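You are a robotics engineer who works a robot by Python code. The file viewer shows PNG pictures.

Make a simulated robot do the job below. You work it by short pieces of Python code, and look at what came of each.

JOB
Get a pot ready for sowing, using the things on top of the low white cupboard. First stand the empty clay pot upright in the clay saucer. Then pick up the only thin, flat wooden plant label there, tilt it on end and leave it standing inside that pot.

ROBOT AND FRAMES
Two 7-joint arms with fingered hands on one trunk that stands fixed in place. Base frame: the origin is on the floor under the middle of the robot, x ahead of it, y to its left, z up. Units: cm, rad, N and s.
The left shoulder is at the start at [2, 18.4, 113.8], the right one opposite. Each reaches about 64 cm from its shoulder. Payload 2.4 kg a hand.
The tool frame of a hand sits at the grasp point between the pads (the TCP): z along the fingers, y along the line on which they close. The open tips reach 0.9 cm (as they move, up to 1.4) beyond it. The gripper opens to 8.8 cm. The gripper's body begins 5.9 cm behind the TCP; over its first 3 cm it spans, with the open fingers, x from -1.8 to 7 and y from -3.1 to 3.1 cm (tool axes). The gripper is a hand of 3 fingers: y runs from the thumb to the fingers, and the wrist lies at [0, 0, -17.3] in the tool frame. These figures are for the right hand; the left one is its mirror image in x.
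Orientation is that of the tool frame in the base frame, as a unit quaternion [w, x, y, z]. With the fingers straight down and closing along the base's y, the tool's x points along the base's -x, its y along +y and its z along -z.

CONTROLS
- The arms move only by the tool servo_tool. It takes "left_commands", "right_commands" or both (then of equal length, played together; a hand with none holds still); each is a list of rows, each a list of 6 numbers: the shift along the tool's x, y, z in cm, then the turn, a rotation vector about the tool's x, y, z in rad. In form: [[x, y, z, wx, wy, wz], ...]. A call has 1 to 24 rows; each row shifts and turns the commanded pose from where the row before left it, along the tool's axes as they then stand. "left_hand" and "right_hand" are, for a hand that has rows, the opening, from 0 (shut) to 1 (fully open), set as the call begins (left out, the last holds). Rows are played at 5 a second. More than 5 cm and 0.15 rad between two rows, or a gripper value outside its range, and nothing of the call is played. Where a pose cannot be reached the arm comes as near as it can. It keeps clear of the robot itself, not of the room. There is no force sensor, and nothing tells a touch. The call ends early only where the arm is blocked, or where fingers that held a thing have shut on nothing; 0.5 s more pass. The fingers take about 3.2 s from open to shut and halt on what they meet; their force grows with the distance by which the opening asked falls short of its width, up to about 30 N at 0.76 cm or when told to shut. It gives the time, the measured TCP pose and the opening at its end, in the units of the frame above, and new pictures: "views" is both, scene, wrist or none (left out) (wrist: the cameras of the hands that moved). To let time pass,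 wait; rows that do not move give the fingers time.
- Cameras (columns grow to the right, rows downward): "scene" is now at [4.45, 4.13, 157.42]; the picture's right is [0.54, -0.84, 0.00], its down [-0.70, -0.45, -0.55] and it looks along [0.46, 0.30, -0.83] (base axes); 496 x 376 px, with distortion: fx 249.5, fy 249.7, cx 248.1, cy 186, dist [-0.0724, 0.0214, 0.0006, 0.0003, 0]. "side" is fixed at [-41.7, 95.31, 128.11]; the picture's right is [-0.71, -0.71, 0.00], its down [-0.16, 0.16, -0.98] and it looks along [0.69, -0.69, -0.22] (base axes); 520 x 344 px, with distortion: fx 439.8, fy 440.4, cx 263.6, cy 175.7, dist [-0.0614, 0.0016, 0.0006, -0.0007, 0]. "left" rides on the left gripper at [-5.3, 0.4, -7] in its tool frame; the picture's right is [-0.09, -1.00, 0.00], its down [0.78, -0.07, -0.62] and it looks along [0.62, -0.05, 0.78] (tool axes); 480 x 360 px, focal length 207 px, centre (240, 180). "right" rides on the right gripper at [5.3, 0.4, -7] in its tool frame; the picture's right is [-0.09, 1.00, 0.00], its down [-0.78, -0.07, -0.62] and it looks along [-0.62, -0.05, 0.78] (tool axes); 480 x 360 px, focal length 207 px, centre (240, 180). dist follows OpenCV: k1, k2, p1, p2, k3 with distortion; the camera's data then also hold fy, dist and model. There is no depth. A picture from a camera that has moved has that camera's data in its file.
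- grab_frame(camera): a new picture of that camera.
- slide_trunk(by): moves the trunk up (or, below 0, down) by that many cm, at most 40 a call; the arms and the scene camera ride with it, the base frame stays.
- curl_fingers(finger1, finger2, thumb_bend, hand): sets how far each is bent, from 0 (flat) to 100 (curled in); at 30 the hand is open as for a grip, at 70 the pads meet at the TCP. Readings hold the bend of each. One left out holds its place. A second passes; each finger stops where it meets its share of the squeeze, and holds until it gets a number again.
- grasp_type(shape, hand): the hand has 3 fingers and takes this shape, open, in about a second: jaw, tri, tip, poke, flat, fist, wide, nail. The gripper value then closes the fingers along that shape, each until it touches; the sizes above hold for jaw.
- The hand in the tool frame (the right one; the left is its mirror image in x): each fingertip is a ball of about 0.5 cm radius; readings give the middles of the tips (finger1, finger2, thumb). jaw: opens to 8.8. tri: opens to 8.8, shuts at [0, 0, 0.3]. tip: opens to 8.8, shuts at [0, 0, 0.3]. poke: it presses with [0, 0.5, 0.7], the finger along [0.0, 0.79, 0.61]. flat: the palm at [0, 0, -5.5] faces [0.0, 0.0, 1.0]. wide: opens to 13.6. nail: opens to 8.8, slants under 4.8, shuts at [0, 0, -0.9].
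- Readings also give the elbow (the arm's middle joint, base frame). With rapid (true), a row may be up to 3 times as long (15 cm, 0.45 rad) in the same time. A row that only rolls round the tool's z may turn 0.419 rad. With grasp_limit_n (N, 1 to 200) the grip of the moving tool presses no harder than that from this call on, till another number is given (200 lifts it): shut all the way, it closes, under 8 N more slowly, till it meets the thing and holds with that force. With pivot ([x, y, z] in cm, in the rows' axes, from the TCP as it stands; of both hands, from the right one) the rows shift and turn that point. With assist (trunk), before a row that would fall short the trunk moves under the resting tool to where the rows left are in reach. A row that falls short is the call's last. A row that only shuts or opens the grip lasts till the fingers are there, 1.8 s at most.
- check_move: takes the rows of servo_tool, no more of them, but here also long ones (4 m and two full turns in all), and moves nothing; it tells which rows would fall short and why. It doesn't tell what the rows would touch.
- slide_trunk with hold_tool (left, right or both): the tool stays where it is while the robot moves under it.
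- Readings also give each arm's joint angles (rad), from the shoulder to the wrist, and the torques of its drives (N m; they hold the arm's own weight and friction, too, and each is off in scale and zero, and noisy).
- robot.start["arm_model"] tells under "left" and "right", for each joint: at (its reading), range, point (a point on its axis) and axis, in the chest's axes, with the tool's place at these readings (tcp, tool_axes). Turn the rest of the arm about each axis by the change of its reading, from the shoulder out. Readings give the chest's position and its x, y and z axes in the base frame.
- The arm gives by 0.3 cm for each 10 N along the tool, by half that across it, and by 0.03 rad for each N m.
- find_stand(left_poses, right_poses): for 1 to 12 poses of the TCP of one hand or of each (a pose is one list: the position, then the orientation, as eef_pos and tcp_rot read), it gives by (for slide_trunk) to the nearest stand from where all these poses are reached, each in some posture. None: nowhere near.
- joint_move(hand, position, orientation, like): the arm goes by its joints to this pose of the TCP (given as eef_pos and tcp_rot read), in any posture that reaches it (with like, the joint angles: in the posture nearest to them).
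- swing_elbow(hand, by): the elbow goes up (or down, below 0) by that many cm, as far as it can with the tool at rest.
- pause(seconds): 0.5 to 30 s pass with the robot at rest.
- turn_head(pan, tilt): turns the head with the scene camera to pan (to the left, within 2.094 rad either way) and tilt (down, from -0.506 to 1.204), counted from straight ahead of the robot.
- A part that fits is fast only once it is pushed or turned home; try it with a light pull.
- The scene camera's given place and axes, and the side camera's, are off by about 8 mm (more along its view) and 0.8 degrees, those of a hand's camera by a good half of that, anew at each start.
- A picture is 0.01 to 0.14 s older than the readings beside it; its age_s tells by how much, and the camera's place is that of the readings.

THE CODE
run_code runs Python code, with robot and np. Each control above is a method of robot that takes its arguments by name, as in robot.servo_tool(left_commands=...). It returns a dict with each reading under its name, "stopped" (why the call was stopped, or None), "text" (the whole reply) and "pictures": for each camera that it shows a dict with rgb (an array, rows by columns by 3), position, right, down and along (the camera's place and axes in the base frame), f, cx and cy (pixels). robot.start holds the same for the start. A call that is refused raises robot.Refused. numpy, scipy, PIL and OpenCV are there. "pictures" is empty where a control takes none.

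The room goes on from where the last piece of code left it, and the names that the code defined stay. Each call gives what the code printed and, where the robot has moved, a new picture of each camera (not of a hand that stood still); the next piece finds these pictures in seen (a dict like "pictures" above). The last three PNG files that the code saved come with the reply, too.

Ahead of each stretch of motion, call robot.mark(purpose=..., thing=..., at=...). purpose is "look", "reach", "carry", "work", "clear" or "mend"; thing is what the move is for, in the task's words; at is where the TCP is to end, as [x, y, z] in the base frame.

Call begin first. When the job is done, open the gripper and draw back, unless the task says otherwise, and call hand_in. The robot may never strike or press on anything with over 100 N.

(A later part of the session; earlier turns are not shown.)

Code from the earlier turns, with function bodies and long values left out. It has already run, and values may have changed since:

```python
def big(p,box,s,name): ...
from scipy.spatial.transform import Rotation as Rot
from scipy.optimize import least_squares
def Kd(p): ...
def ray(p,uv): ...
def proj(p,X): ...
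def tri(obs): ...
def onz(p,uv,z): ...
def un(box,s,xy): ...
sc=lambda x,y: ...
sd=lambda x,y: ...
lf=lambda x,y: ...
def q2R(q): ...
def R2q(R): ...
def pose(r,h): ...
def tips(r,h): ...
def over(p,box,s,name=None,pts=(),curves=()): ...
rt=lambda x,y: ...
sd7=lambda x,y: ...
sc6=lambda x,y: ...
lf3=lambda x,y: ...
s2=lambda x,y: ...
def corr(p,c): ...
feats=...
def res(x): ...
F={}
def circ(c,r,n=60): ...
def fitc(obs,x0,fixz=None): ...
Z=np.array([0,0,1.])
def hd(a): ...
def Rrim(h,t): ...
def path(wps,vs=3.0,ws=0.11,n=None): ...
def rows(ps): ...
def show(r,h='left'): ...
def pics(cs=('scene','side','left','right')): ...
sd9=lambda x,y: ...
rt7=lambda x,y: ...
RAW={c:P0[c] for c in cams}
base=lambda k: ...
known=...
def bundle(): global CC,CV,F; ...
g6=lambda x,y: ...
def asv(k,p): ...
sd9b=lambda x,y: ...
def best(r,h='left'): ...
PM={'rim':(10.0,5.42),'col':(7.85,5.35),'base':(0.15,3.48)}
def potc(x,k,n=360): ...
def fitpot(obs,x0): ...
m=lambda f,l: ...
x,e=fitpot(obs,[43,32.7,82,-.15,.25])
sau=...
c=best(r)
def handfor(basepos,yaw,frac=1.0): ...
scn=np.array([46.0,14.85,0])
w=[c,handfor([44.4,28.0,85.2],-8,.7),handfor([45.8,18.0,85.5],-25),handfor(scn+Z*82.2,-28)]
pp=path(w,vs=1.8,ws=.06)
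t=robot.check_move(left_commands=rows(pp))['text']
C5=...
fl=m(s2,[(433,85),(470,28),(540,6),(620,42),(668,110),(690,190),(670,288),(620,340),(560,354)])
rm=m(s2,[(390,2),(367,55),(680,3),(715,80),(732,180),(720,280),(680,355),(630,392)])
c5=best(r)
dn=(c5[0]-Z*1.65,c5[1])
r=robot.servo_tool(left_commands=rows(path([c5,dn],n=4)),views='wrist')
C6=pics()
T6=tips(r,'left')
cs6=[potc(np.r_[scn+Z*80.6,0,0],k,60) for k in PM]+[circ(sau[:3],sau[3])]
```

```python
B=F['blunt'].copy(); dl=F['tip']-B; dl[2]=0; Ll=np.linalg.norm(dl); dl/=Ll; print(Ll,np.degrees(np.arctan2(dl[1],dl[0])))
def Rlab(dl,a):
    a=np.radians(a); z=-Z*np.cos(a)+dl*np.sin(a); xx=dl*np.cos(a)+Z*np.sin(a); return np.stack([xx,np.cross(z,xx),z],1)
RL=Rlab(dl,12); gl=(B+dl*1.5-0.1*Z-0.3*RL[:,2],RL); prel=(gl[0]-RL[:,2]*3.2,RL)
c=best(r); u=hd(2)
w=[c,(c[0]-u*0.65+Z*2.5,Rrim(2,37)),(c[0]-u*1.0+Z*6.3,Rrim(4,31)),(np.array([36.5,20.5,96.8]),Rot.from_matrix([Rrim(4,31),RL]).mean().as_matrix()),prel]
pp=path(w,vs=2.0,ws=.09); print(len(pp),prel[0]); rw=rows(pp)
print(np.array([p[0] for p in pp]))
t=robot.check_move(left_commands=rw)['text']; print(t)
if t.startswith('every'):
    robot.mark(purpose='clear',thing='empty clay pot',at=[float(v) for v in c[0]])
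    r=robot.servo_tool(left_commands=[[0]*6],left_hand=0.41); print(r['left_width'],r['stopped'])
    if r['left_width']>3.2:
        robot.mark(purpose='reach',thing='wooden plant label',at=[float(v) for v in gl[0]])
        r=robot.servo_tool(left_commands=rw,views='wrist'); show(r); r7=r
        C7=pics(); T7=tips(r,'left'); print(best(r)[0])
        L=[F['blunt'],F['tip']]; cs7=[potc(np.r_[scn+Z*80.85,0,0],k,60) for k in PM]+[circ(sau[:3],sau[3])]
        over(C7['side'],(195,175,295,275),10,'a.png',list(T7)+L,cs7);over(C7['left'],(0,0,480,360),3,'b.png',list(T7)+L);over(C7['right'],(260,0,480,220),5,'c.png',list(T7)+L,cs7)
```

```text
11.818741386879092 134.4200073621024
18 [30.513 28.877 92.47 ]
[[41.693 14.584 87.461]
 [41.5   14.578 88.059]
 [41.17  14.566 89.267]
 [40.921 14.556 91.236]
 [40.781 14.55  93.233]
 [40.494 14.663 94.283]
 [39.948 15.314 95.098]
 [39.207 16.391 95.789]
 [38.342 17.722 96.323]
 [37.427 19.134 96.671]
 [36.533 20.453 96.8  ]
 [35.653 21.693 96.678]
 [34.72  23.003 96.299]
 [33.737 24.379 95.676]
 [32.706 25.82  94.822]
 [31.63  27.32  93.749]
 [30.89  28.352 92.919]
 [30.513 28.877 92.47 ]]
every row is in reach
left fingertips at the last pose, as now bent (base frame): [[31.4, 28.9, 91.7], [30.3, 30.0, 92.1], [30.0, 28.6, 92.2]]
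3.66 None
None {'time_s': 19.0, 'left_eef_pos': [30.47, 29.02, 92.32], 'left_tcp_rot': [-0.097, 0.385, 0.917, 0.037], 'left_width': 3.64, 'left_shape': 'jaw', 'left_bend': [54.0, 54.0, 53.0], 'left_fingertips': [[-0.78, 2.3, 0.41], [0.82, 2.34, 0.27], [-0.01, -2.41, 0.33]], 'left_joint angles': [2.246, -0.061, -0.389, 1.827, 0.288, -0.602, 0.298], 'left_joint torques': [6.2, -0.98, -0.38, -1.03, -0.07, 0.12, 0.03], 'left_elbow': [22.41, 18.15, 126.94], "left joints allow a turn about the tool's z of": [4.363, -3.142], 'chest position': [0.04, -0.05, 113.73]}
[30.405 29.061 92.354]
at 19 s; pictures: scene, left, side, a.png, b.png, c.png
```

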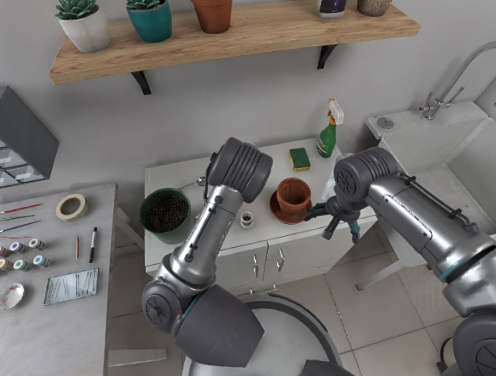

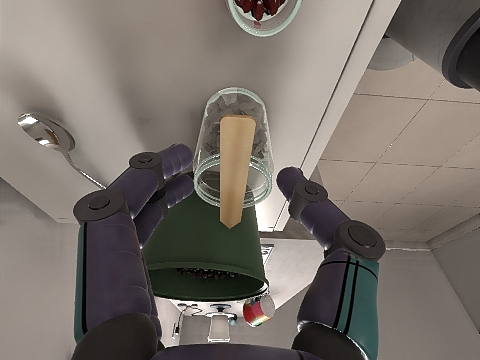

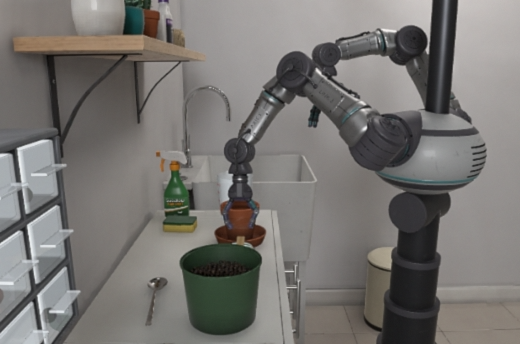

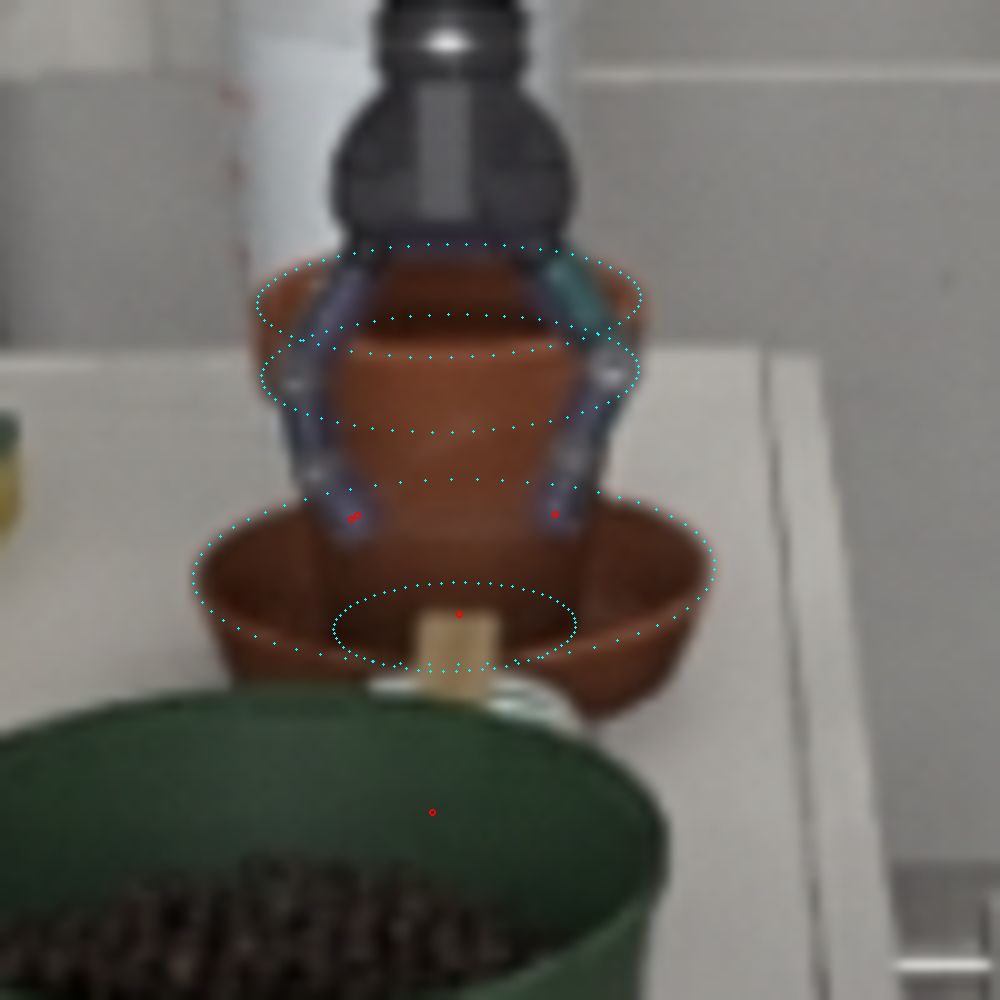

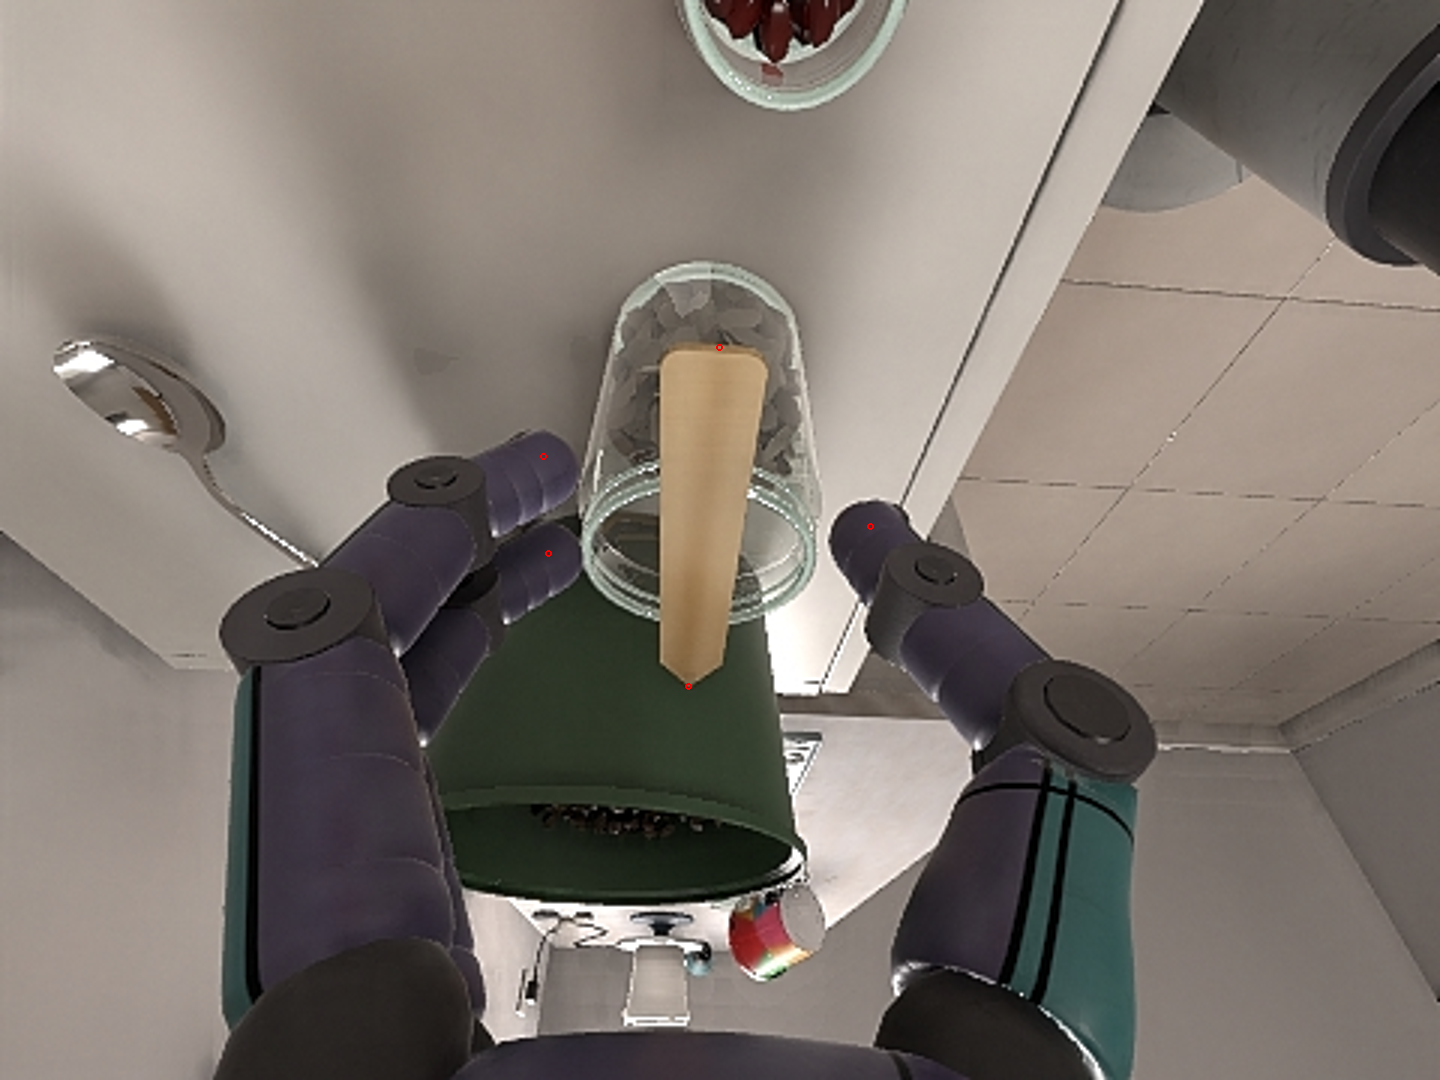

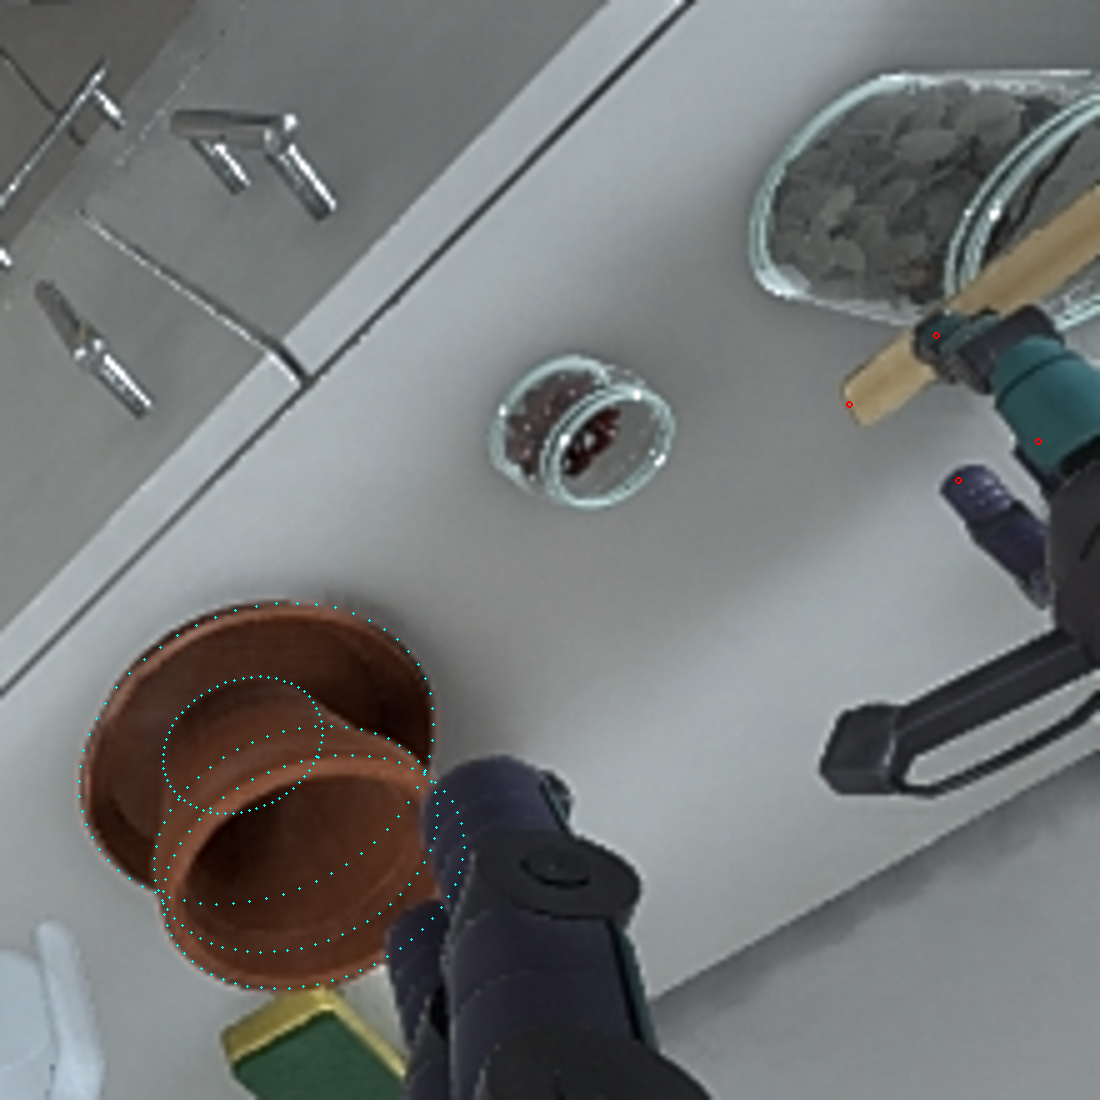

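```python
RAW['left7']=r7['pictures']['left']
sd10=lambda x,y:un((195,175),10,(x,y))
bp,bR=best(r7); Tn=bp+np.array([[-0.8,2.31,0.33],[0.8,2.31,0.33],[0,-2.42,0.33]])@bR.T
known+=[('side',Tn[2],sd10(558,516),.6),('side',(Tn[0]+Tn[1])/2,sd10(352,522),.6),('right',Tn[0],rt(961,486),.7),('right',Tn[2],rt(936,338),.7),
('left7',Tn[0],lf3(537,470),2),('left7',Tn[1],lf3(548,559),2),('left7',Tn[2],lf3(866,535),2)]
feats['blunt']=[a for a in feats['blunt'] if a[0]!='left1']+[('left1',lf3(1336,702)),('left7',lf3(714,352))]
feats['tip'].append(('left7',lf3(688,687)))
bundle()
zt=F['blunt'][2]
E={n:onz(CV['left7'],lf3(*xy),zt) for n,xy in dict(l0=(660,375),r0=(766,382),l1=(661,661),r1=(722,665),b=(714,352),bb=(714,345),t=(688,687)).items()}; print(E)
print(np.linalg.norm(E['l0']-E['r0']),np.linalg.norm(E['l1']-E['r1']))
print('jar',fitc([(CV['left7'],m(lf3,[(583,545),(817,550),(620,598),(780,610),(620,487),(790,497)])),(CV['left1'],m(lf3,[(1124,825),(1383,845),(1300,893),(1160,868)])),(CV['left'],[lf(318,450),lf(440,312),lf(567,450),lf(445,585)])],[26.9,32.6,88.9,2.85]))
big(r7['pictures']['left'],(205,100,275,150),14,'a.png')
```

```text
{'scene': array([-0.324,  0.729, -1.691, -0.001, -0.012,  0.015]), 'side': array([ 0.228,  0.523,  0.032, -0.012,  0.013,  0.006]), 'left': array([ 0.159, -0.179, -0.041,  0.001,  0.002,  0.004]), 'right': array([-0.233, -0.627, -0.757,  0.005,  0.   ,  0.002])}
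blunt [31.025 28.375 89.158] [array([-0.1, -0.1]), array([0.8, 0.1]), array([0.2, 0.1]), array([0. , 0.2]), array([-0.3, -0. ]), array([0.1, 0.1])]
tip [22.723 36.788 89.209] [array([ 0.4, -0.4]), array([-0.1,  0.4]), array([ 0.1, -0.1]), array([-0.1, -0. ])]
sjar [33.218 24.895 84.195] [array([-0.1, -0.3]), array([-0.3,  0.5]), array([-0.3,  0.6])]
bjar [26.928 32.642 88.175] [array([ 0., -0.]), array([-0.,  0.])]
gap [31.15  15.841 79.814] [array([-0. ,  0.2]), array([ 0.2, -0.4]), array([ 0.2, -0.5])]
spoonend [26.467 57.186 80.197] [array([-0.1,  0.1]), array([-0.1, -0.4]), array([0.9, 0.2])]
spoon [38.469 47.379 81.263] [array([0. , 0.4]), array([-0.2, -0.1])]
pot [49.438 34.284 90.05 ] [array([-0.4,  0.4]), array([0.4, 0.6]), array([0.1, 0.8])]
saucer [45.402 15.018 82.87 ] [array([-0.7,  0.3]), array([0.8, 0.5]), array([0.1, 1.1])]
corner [ 57.997 -13.491  79.783] [array([-0.1,  0.3]), array([-0.2, -0.1]), array([-0. ,  0.1])]
handle [30.548  8.423 74.878] [array([-0.1, -0.3]), array([ 0., -0.]), array([-0.2, -0.2])]
handle2 [23.889 15.162 75.273] [array([-0.3,  0.6]), array([-0.2,  0.5])]
shelfL [ 18.451  58.941 132.926] [array([0., 0.]), array([-0., -0.])]
shelfR [ 74.21    3.006 132.94 ] [array([0., 0.]), array([-0., -0.])]
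[('side', [-0.1, -0.0]), ('side', [0.3, 0.1]), ('side', [-0.6, 0.1]), ('side', [0.1, 0.4]), ('side', [0.2, 0.1]), ('side', [-0.0, -0.2]), ('scene', [-0.8, -0.1]), ('scene', [-0.0, 0.7]), ('scene', [0.6, -0.2]), ('left', [-0.9, -1.2]), ('left', [0.2, 1.6]), ('left', [0.5, 0.2]), ('right', [-0.6, -1.2]), ('right', [-0.8, -0.2]), ('right', [0.8, 0.7]), ('side', [-0.0, -0.1]), ('right', [-0.4, -0.1]), ('right', [-0.4, 0.2]), ('right', [0.0, 0.4]), ('left1', [-0.5, 0.2]), ('left1', [-0.2, 0.5]), ('left1', [-0.1, -0.6]), ('side', [-0.2, -0.0]), ('side', [0.3, -0.4]), ('right', [0.0, -0.4]), ('right', [0.5, -0.3]), ('left7', [0.5, -1.2]), ('left7', [0.3, -0.8]), ('left7', [0.5, -0.1])]
{'l0': array([31.295, 29.36 , 89.158]), 'r0': array([30.02 , 28.088, 89.158]), 'l1': array([24.341, 36.329, 89.158]), 'r1': array([23.019, 35.129, 89.158]), 'b': array([31.035, 28.374, 89.158]), 'bb': array([31.132, 28.288, 89.158]), 't': array([22.639, 36.853, 89.158])}
1.8016697339365577 1.7851367636085615
jar (array([26.79 , 32.549, 88.744,  2.853]), np.float64(0.891247241982531))
at 19 s; pictures: a.png
```

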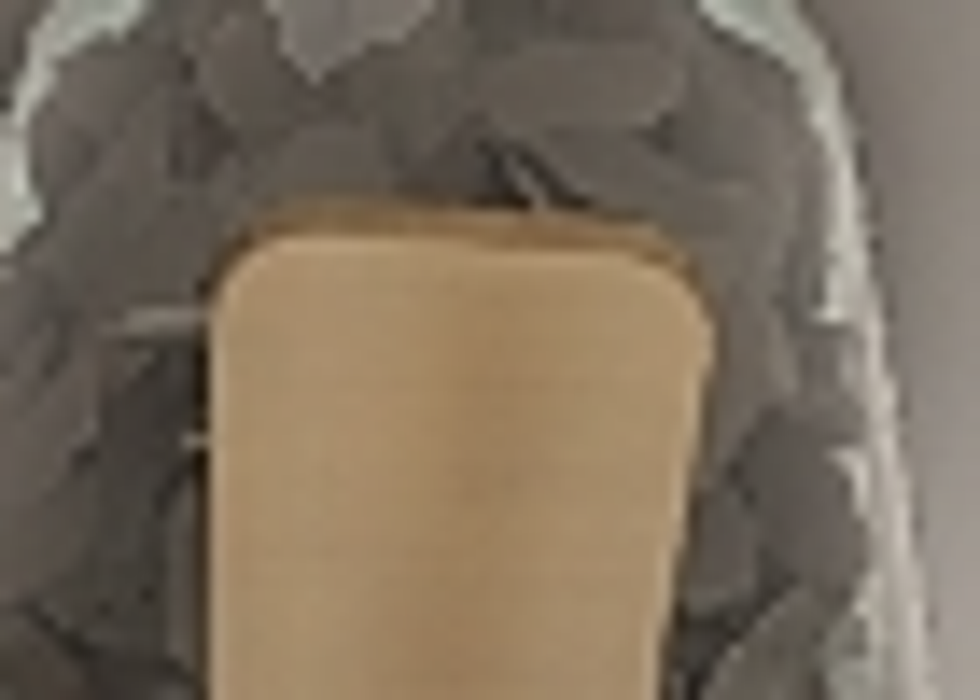

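```python
B=np.array([31.03,28.37,89.0]); dl=hd(134.7); RL=Rlab(dl,12)
gl=(B+dl*1.55-0.04*Z-0.33*RL[:,2]+0.05*RL[:,1],RL); print(gl[0])
c=best(r); c=((c[0]*2+prel[0])/3,c[1])
robot.mark(purpose='reach',thing='wooden plant label',at=[float(v) for v in gl[0]])
r=robot.servo_tool(left_commands=rows(path([c,gl],n=5)),left_hand=0.32,views='wrist'); show(r); r8=r
C8=pics(); T8=tips(r,'left'); print(best(r)[0],T8)
L=[F['blunt'],F['tip']]
over(C8['side'],(220,215,260,255),25,'a.png',list(T8)+L);over(C8['left'],(160,100,320,260),7,'b.png',list(T8)+L);over(C8['right'],(410,30,480,100),14,'c.png',list(T8)+L)
```

```text
[30.024 29.458 89.283]
None {'time_s': 20.3, 'left_eef_pos': [30.02, 29.57, 89.27], 'left_tcp_rot': [-0.098, 0.384, 0.917, 0.044], 'left_width': 2.84, 'left_shape': 'jaw', 'left_bend': [57.0, 58.0, 57.0], 'left_fingertips': [[-0.81, 1.93, 0.46], [0.77, 1.91, 0.24], [-0.07, -1.95, 0.26]], 'left_joint angles': [2.15, -0.031, -0.375, 1.812, 0.298, -0.511, 0.298], 'left_joint torques': [6.49, -0.57, -0.58, -0.9, -0.05, 0.11, 0.03], 'left_elbow': [23.26, 18.76, 124.72], "left joints allow a turn about the tool's z of": [4.363, -2.618], 'chest position': [0.04, -0.06, 113.73]}
[30.019 29.549 89.281] [[31.884 30.432 88.658]
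 [30.819 31.482 89.21 ]
 [28.64  28.195 88.99 ]]
at 20 s; pictures: scene, left, side, a.png, b.png, c.png
```

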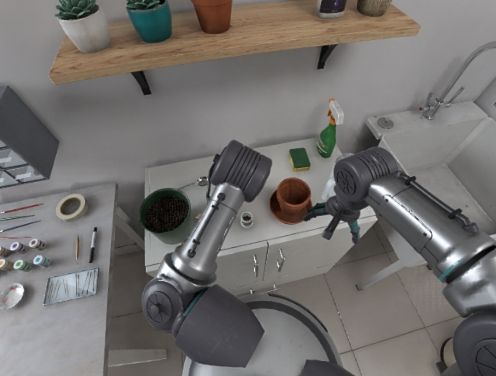

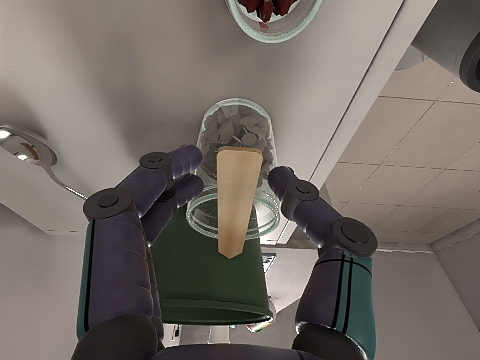

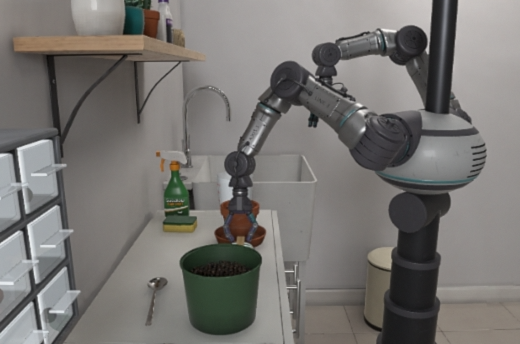

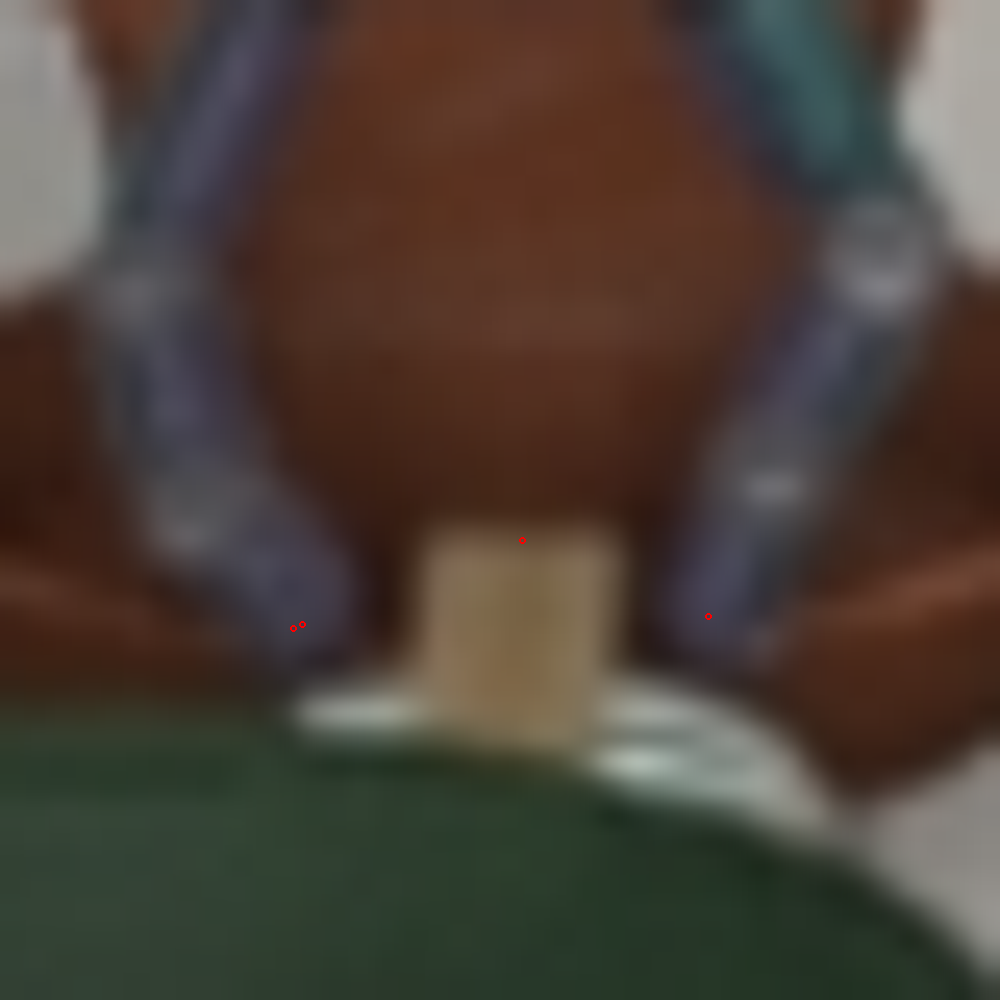

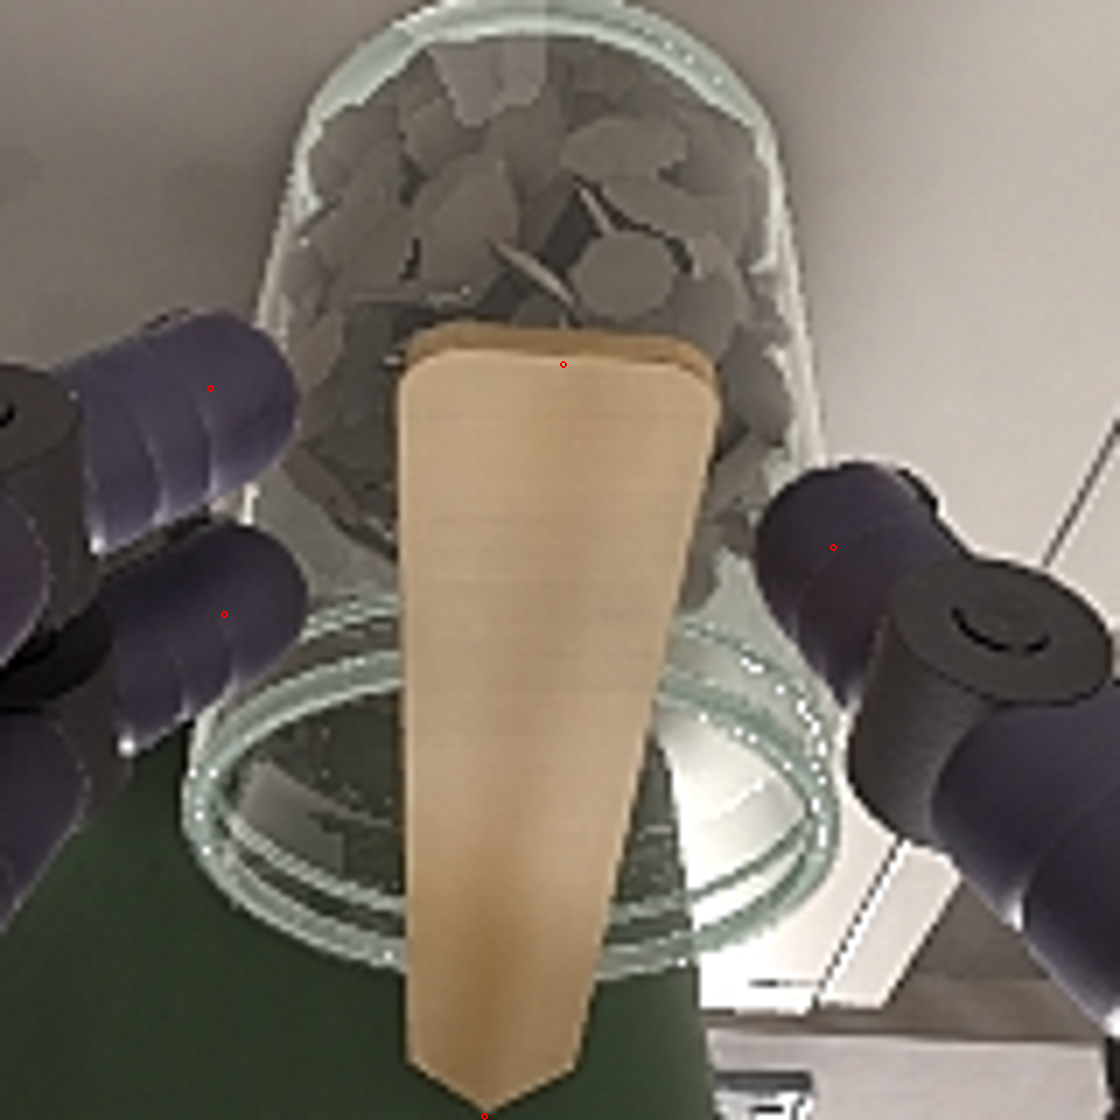

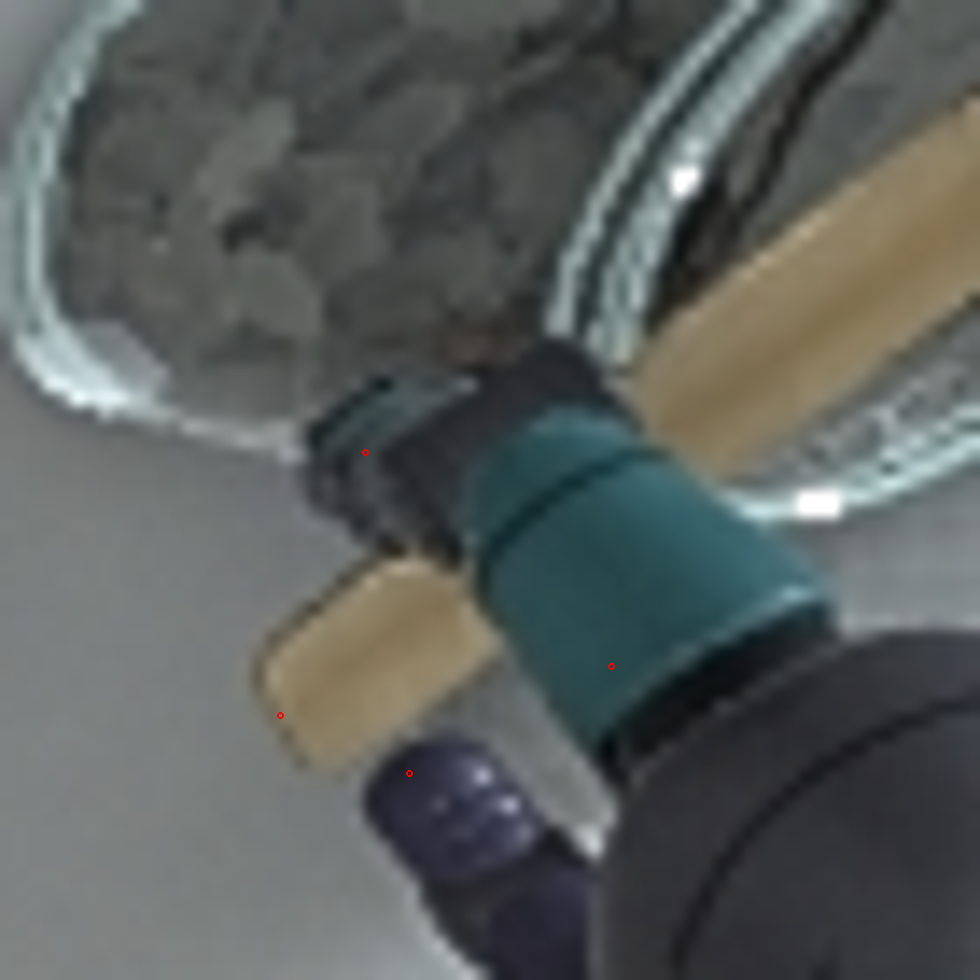

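```python
robot.mark(purpose='reach',thing='wooden plant label',at=[float(v) for v in gl[0]])
r=robot.servo_tool(left_commands=[[0,-0.08,-0.07,0,0,0]]+[[0]*6]*4,left_hand=0,grasp_limit_n=6,views='wrist'); show(r); r9=r
C9=pics(); T9=tips(r,'left'); print(best(r)[0],T9)
over(C9['side'],(220,215,260,255),25,'a.png',list(T9)+L);over(C9['left'],(160,110,320,270),7,'b.png',list(T9)+L);over(C9['right'],(410,30,480,100),14,'c.png',list(T9)+L)
```

```text
None {'time_s': 21.8, 'left_eef_pos': [29.94, 29.33, 89.39], 'left_tcp_rot': [-0.099, 0.386, 0.916, 0.044], 'left_width': 1.07, 'left_shape': 'jaw', 'left_bend': [70.0, 71.0, 67.0], 'left_fingertips': [[-0.84, 0.65, 0.1], [0.74, 0.62, 0.04], [0.05, -0.55, -0.14]], 'left_joint angles': [2.154, -0.037, -0.372, 1.819, 0.3, -0.508, 0.302], 'left_joint torques': [6.41, -0.62, -0.6, -1.09, -0.06, 0.04, 0.03], 'left_elbow': [23.47, 18.37, 125.02], "left joints allow a turn about the tool's z of": [4.363, -2.618], 'chest position': [0.04, -0.06, 113.73]}
[29.918 29.341 89.397] [[30.964 29.213 89.114]
 [29.873 30.286 89.513]
 [29.533 28.959 89.535]]
at 22 s; pictures: scene, left, side, a.png, b.png, c.png
```

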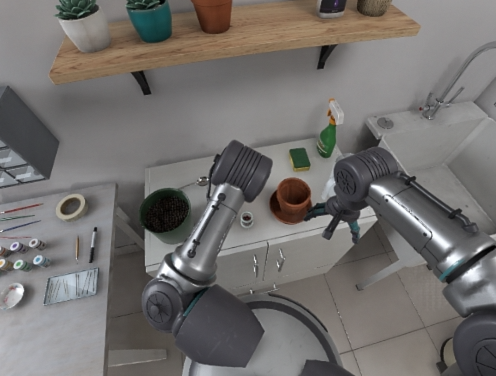

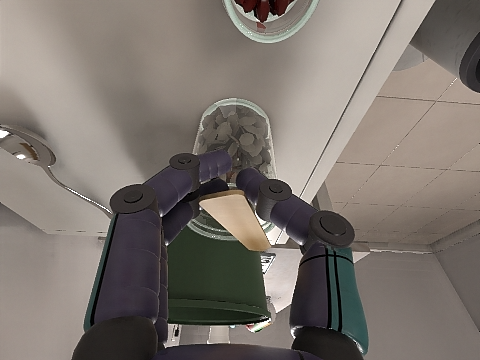

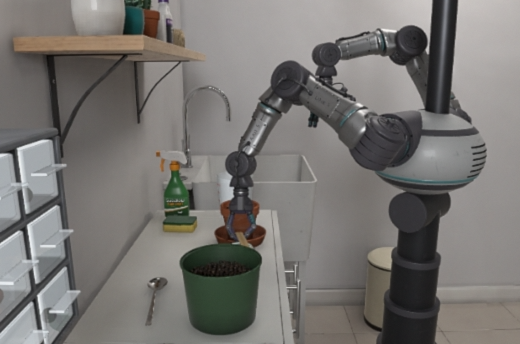

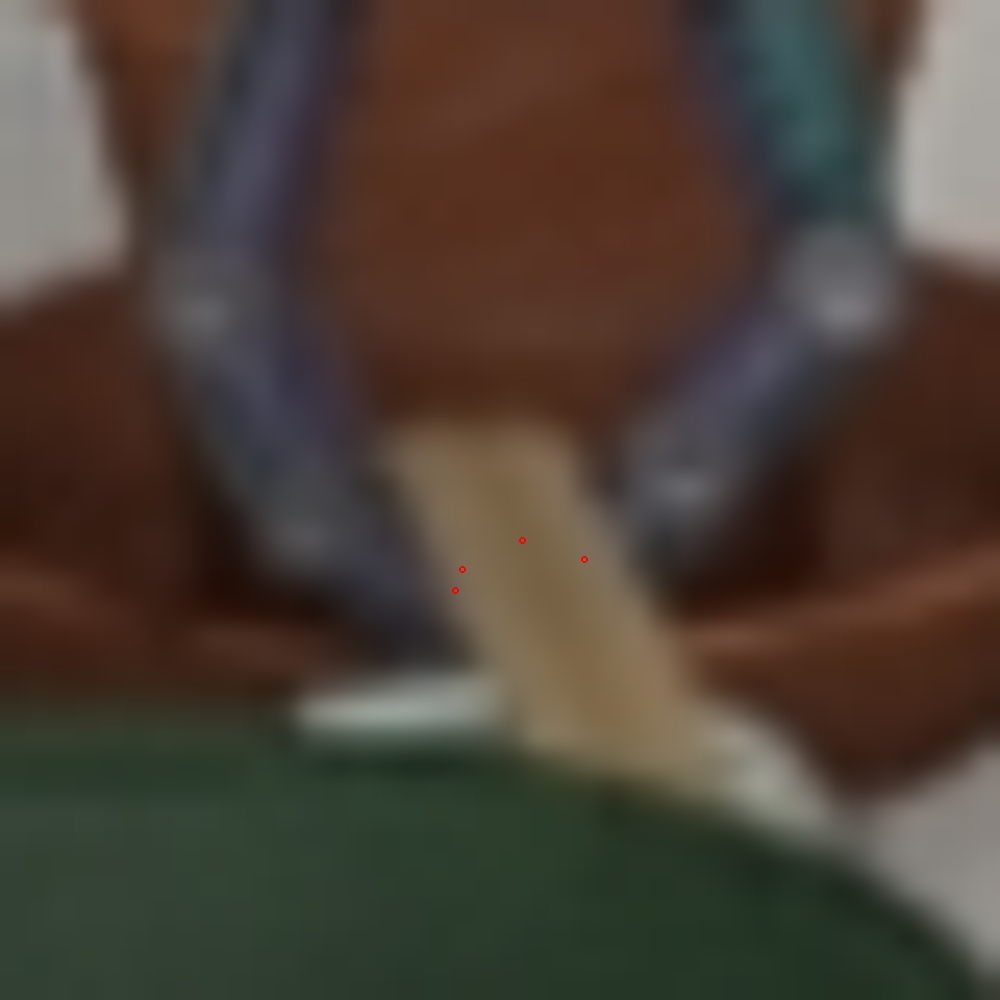

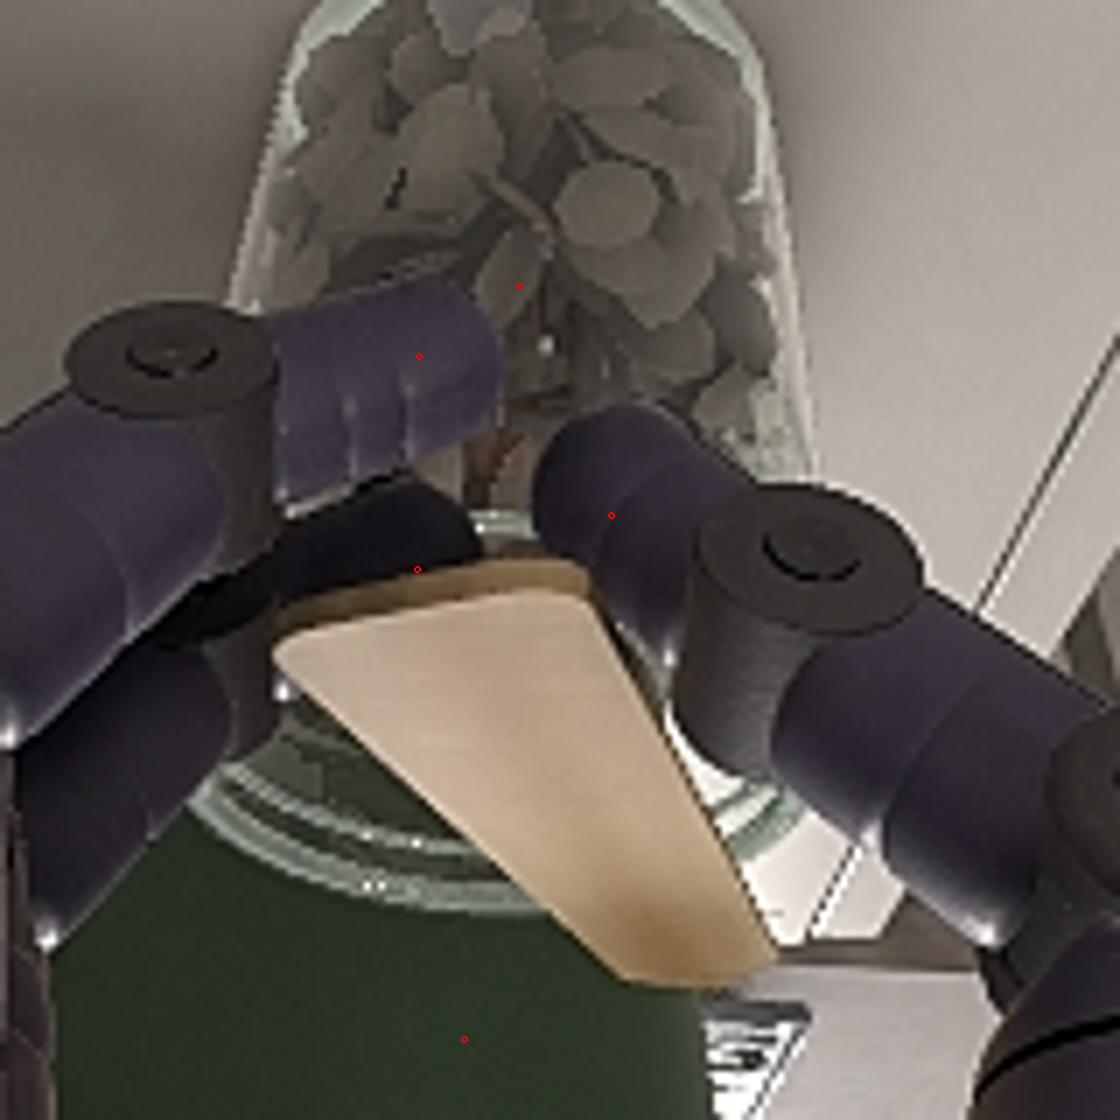

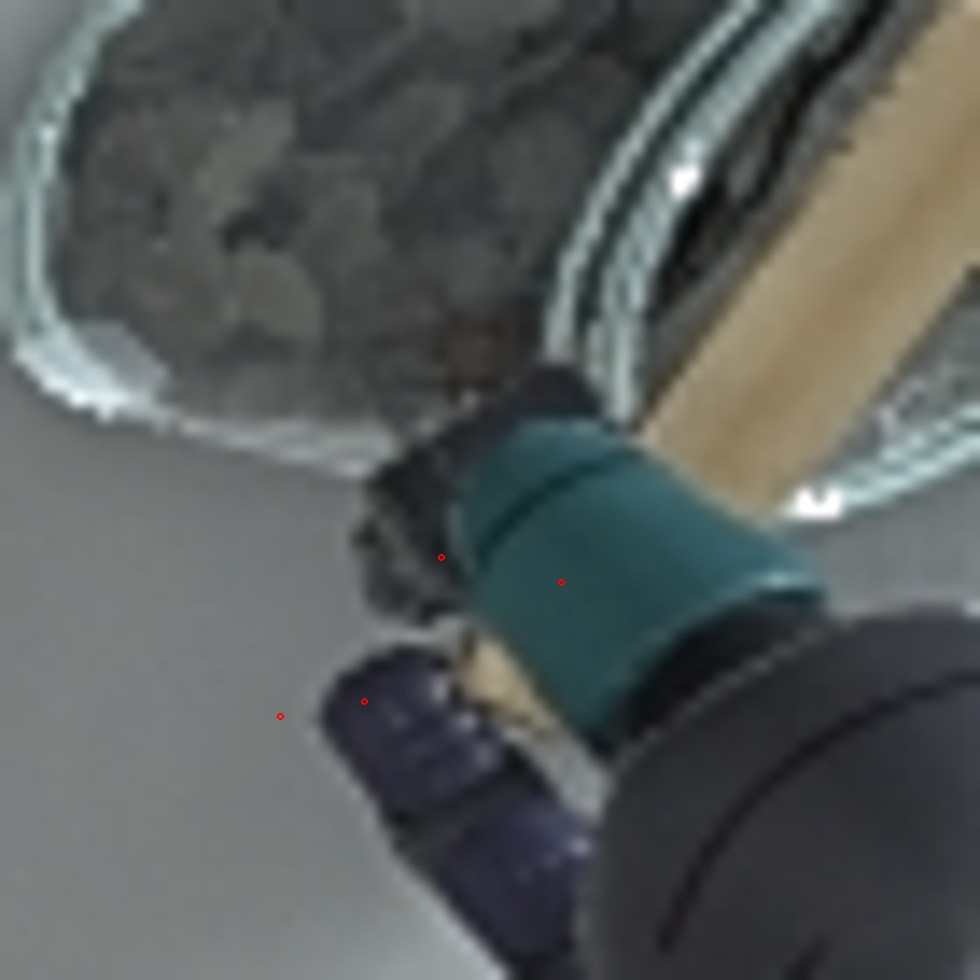

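```python
C9b=pics()
l7=lambda x,y:un((160,110),7,(x,y)); s25=lambda x,y:un((220,215),25,(x,y)); r14=lambda x,y:un((410,30),14,(x,y))
def labR(x): return Rot.from_euler('ZYX',x[3:6]).as_matrix()
def labpts(x,P): return np.array(P,float)@labR(x).T+x[:3]
SEG={'L':([0,-.9,.15],[10.5,-.9,.15]),'R':([0,.9,.15],[10.5,.9,.15]),'B':([0,-.9,.15],[0,.9,.15]),'Bb':([0,-.9,-.15],[0,.9,-.15]),'TL':([10.45,-.9,.15],[11.9,0,.15]),'TR':([10.45,.9,.15],[11.9,0,.15]),'Rb':([0,.9,-.15],[10.5,.9,-.15]),'Lb':([0,-.9,-.15],[10.5,-.9,-.15])}
def fitlab(lines,pts,x0,prior=None):
    def rs(x):
        out=[]
        for p,k,uvs,s in lines:
            a,b=proj(p,labpts(x,SEG[k])); t=(b-a)/np.linalg.norm(b-a)
            for uv in uvs: d=uv-a; out.append((t[0]*d[1]-t[1]*d[0])/s)
        for p,X,uv,s in pts: out+=list((proj(p,labpts(x,[X]))[0]-uv)/s)
        if prior is not None: out+=list((x-np.array(x0))/prior)
        return np.array(out)
    o=least_squares(rs,x0); return o.x,np.sqrt(np.mean(o.fun**2))
def labcurve(x): return np.vstack([labpts(x,np.linspace(*map(np.array,SEG[k]),n)) for k,n in (('L',25),('R',25),('B',6),('TL',5),('TR',5))])
lines=[(C9b['left'],'L',m(l7,[(290,675),(450,820),(600,960)]),.7),(C9b['left'],'R',m(l7,[(600,625),(700,815),(765,938)]),.7),(C9b['left'],'B',m(l7,[(340,625),(500,595)]),.7),(C9b['left'],'Bb',m(l7,[(340,592),(500,562)]),.7),
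(C9b['side'],'L',m(s25,[(410,500),(510,720)]),.5),(C9b['side'],'R',m(s25,[(600,500),(690,680)]),.5),(C9b['side'],'B',m(s25,[(475,420)]),.5),
(C9b['right'],'Rb',m(r14,[(660,410),(925,15)]),.7),(C9b['right'],'L',m(r14,[(790,505),(965,275)]),.7)]
pts=[(C9b['left'],[10.45,-.9,.15],l7(622,981),1),(C9b['left'],[10.45,.9,.15],l7(778,962),1),(C9b['left'],[11.9,0,.15],l7(722,990),1)]
xl,e=fitlab(lines,pts,[30.4,29.6,90.3,np.radians(147),.15,0]); print(xl[:3],np.degrees(xl[3:]),e)
jc=np.array([26.85,32.6,88.85]); print('jar centre in label frame',labR(xl).T@(jc-xl[:3])); print('tip',labpts(xl,[[11.9,0,0],[5.6,0,0]]))
p,R=best(r); print('blunt in tool',R.T@(xl[:3]-p),R.T@labR(xl))
cj=[circ(jc-Z*.1,2.85),labcurve(xl)]
over(C9b['left'],(160,110,320,270),7,'b.png',(),cj);over(C9b['right'],(400,0,480,100),10,'c.png',(),cj)
```

```text
[30.675 29.388 90.549] [152.11   11.061  -2.675] 1.1461525547200506
jar centre in label frame [ 5.119 -1.015 -0.779]
tip [[20.353 34.851 88.266]
 [25.817 31.959 89.475]]
blunt in tool [-0.236  0.579 -1.229] [[ 0.871 -0.316  0.375]
 [-0.301 -0.948 -0.099]
 [ 0.387 -0.027 -0.922]]
at 22 s; pictures: b.png, c.png
```

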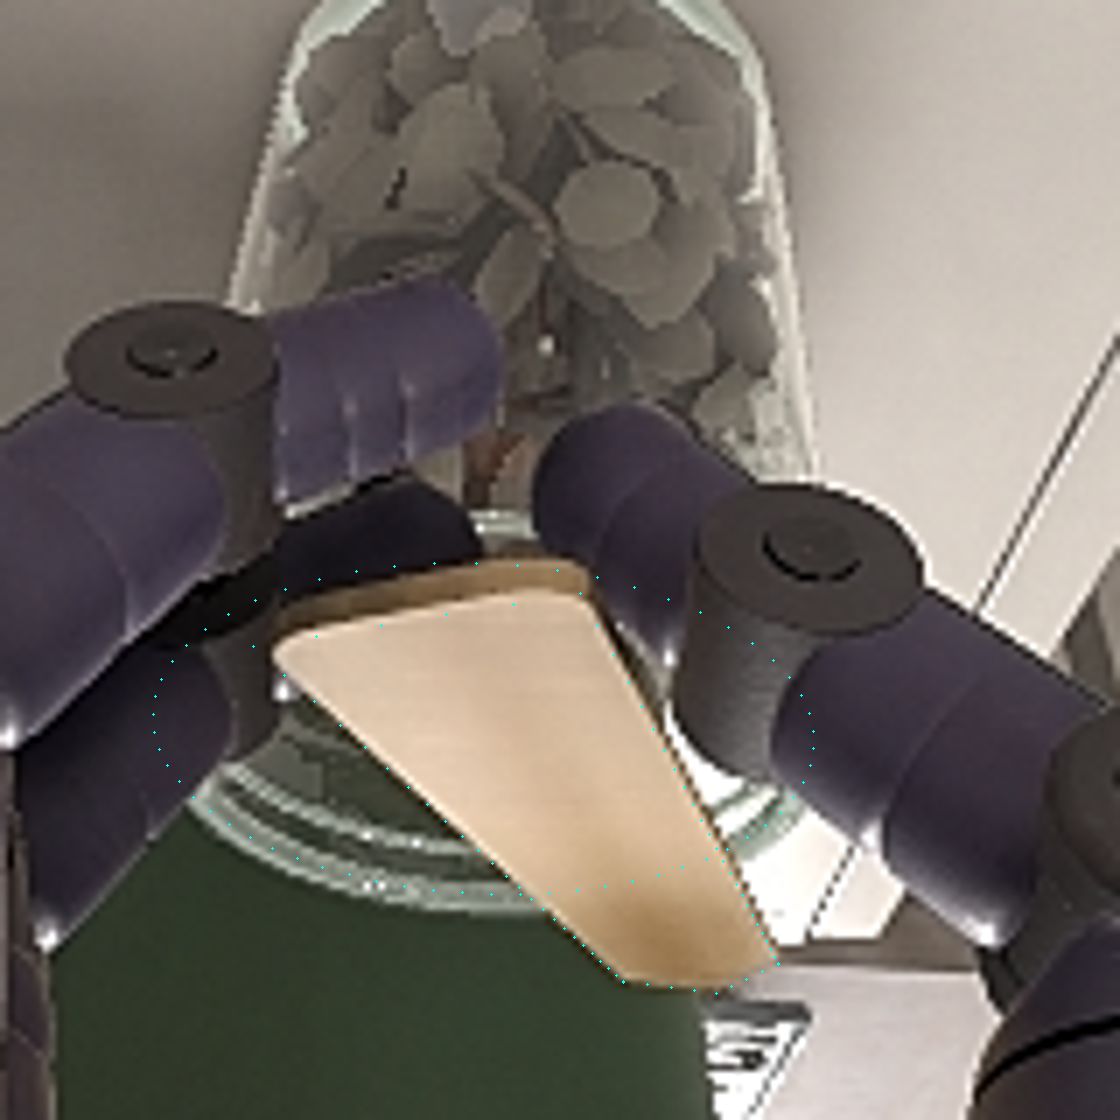

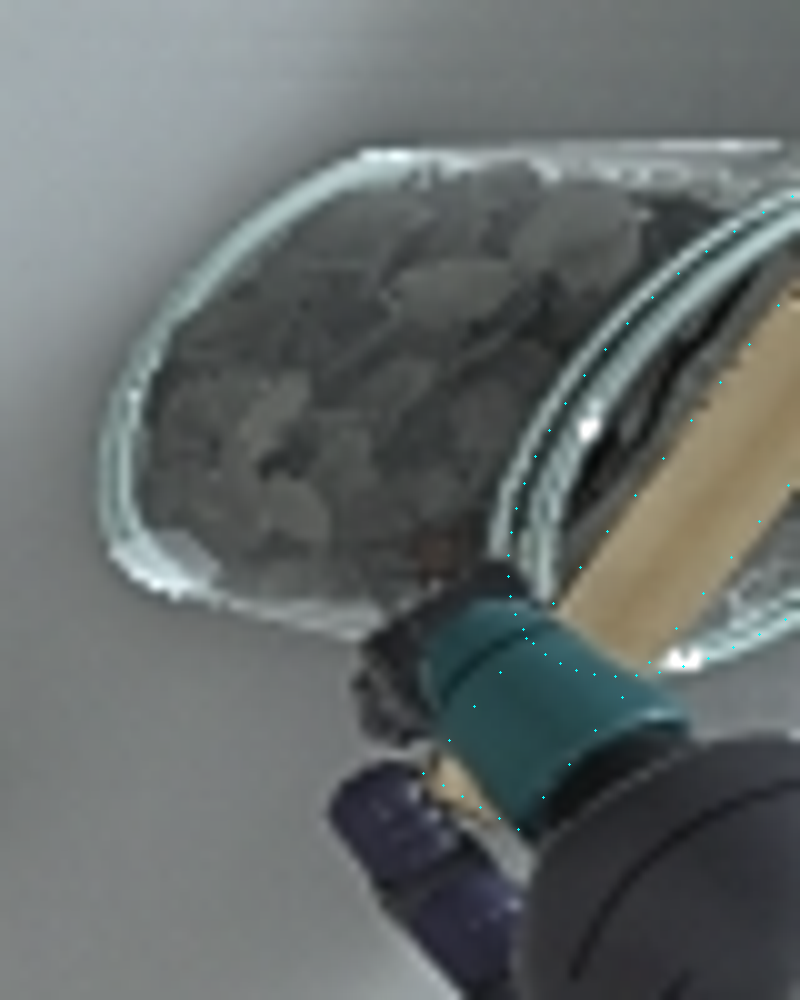

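```python
c=best(r); dn=(c[0]-Z*1.1-dl*0.12,c[1])
robot.mark(purpose='mend',thing='wooden plant label',at=[float(v) for v in dn[0]])
r=robot.servo_tool(left_commands=rows(path([c,dn],n=4))); print(r['stopped'],r['left_width'])
r=robot.servo_tool(left_commands=[[0]*6],left_hand=0.45,views='wrist'); show(r); r10=r
C10=pics(); T10=tips(r,'left'); print(best(r)[0],T10)
xf=np.array([30.8,29.32,89.0,np.radians(152),0,0]); cj=[circ(jc-Z*.1,2.85),labcurve(xf)]
over(C10['side'],(220,215,260,255),25,'a.png',T10,cj);over(C10['left'],(160,110,320,270),7,'b.png',T10,cj);over(C10['right'],(400,0,480,100),10,'c.png',T10,cj)
```

```text
None 0.01
None {'time_s': 24.3, 'left_eef_pos': [30.13, 29.39, 88.3], 'left_tcp_rot': [-0.099, 0.386, 0.916, 0.044], 'left_width': 3.96, 'left_shape': 'jaw', 'left_bend': [52.0, 52.0, 52.0], 'left_fingertips': [[-0.82, 2.52, 0.27], [0.79, 2.46, 0.28], [0.02, -2.54, 0.32]], 'left_joint angles': [2.114, -0.026, -0.365, 1.796, 0.304, -0.489, 0.304], 'left_joint torques': [6.52, -0.76, -0.63, -1.12, -0.05, 0.03, 0.04], 'left_elbow': [23.59, 18.62, 124.07], "left joints allow a turn about the tool's z of": [4.363, -2.618], 'chest position': [0.04, -0.06, 113.73]}
[30.098 29.376 88.252] [[32.454 30.619 87.87 ]
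 [31.311 31.703 88.207]
 [28.25  27.681 87.981]]
at 24 s; pictures: scene, left, side, a.png, b.png, c.png
```

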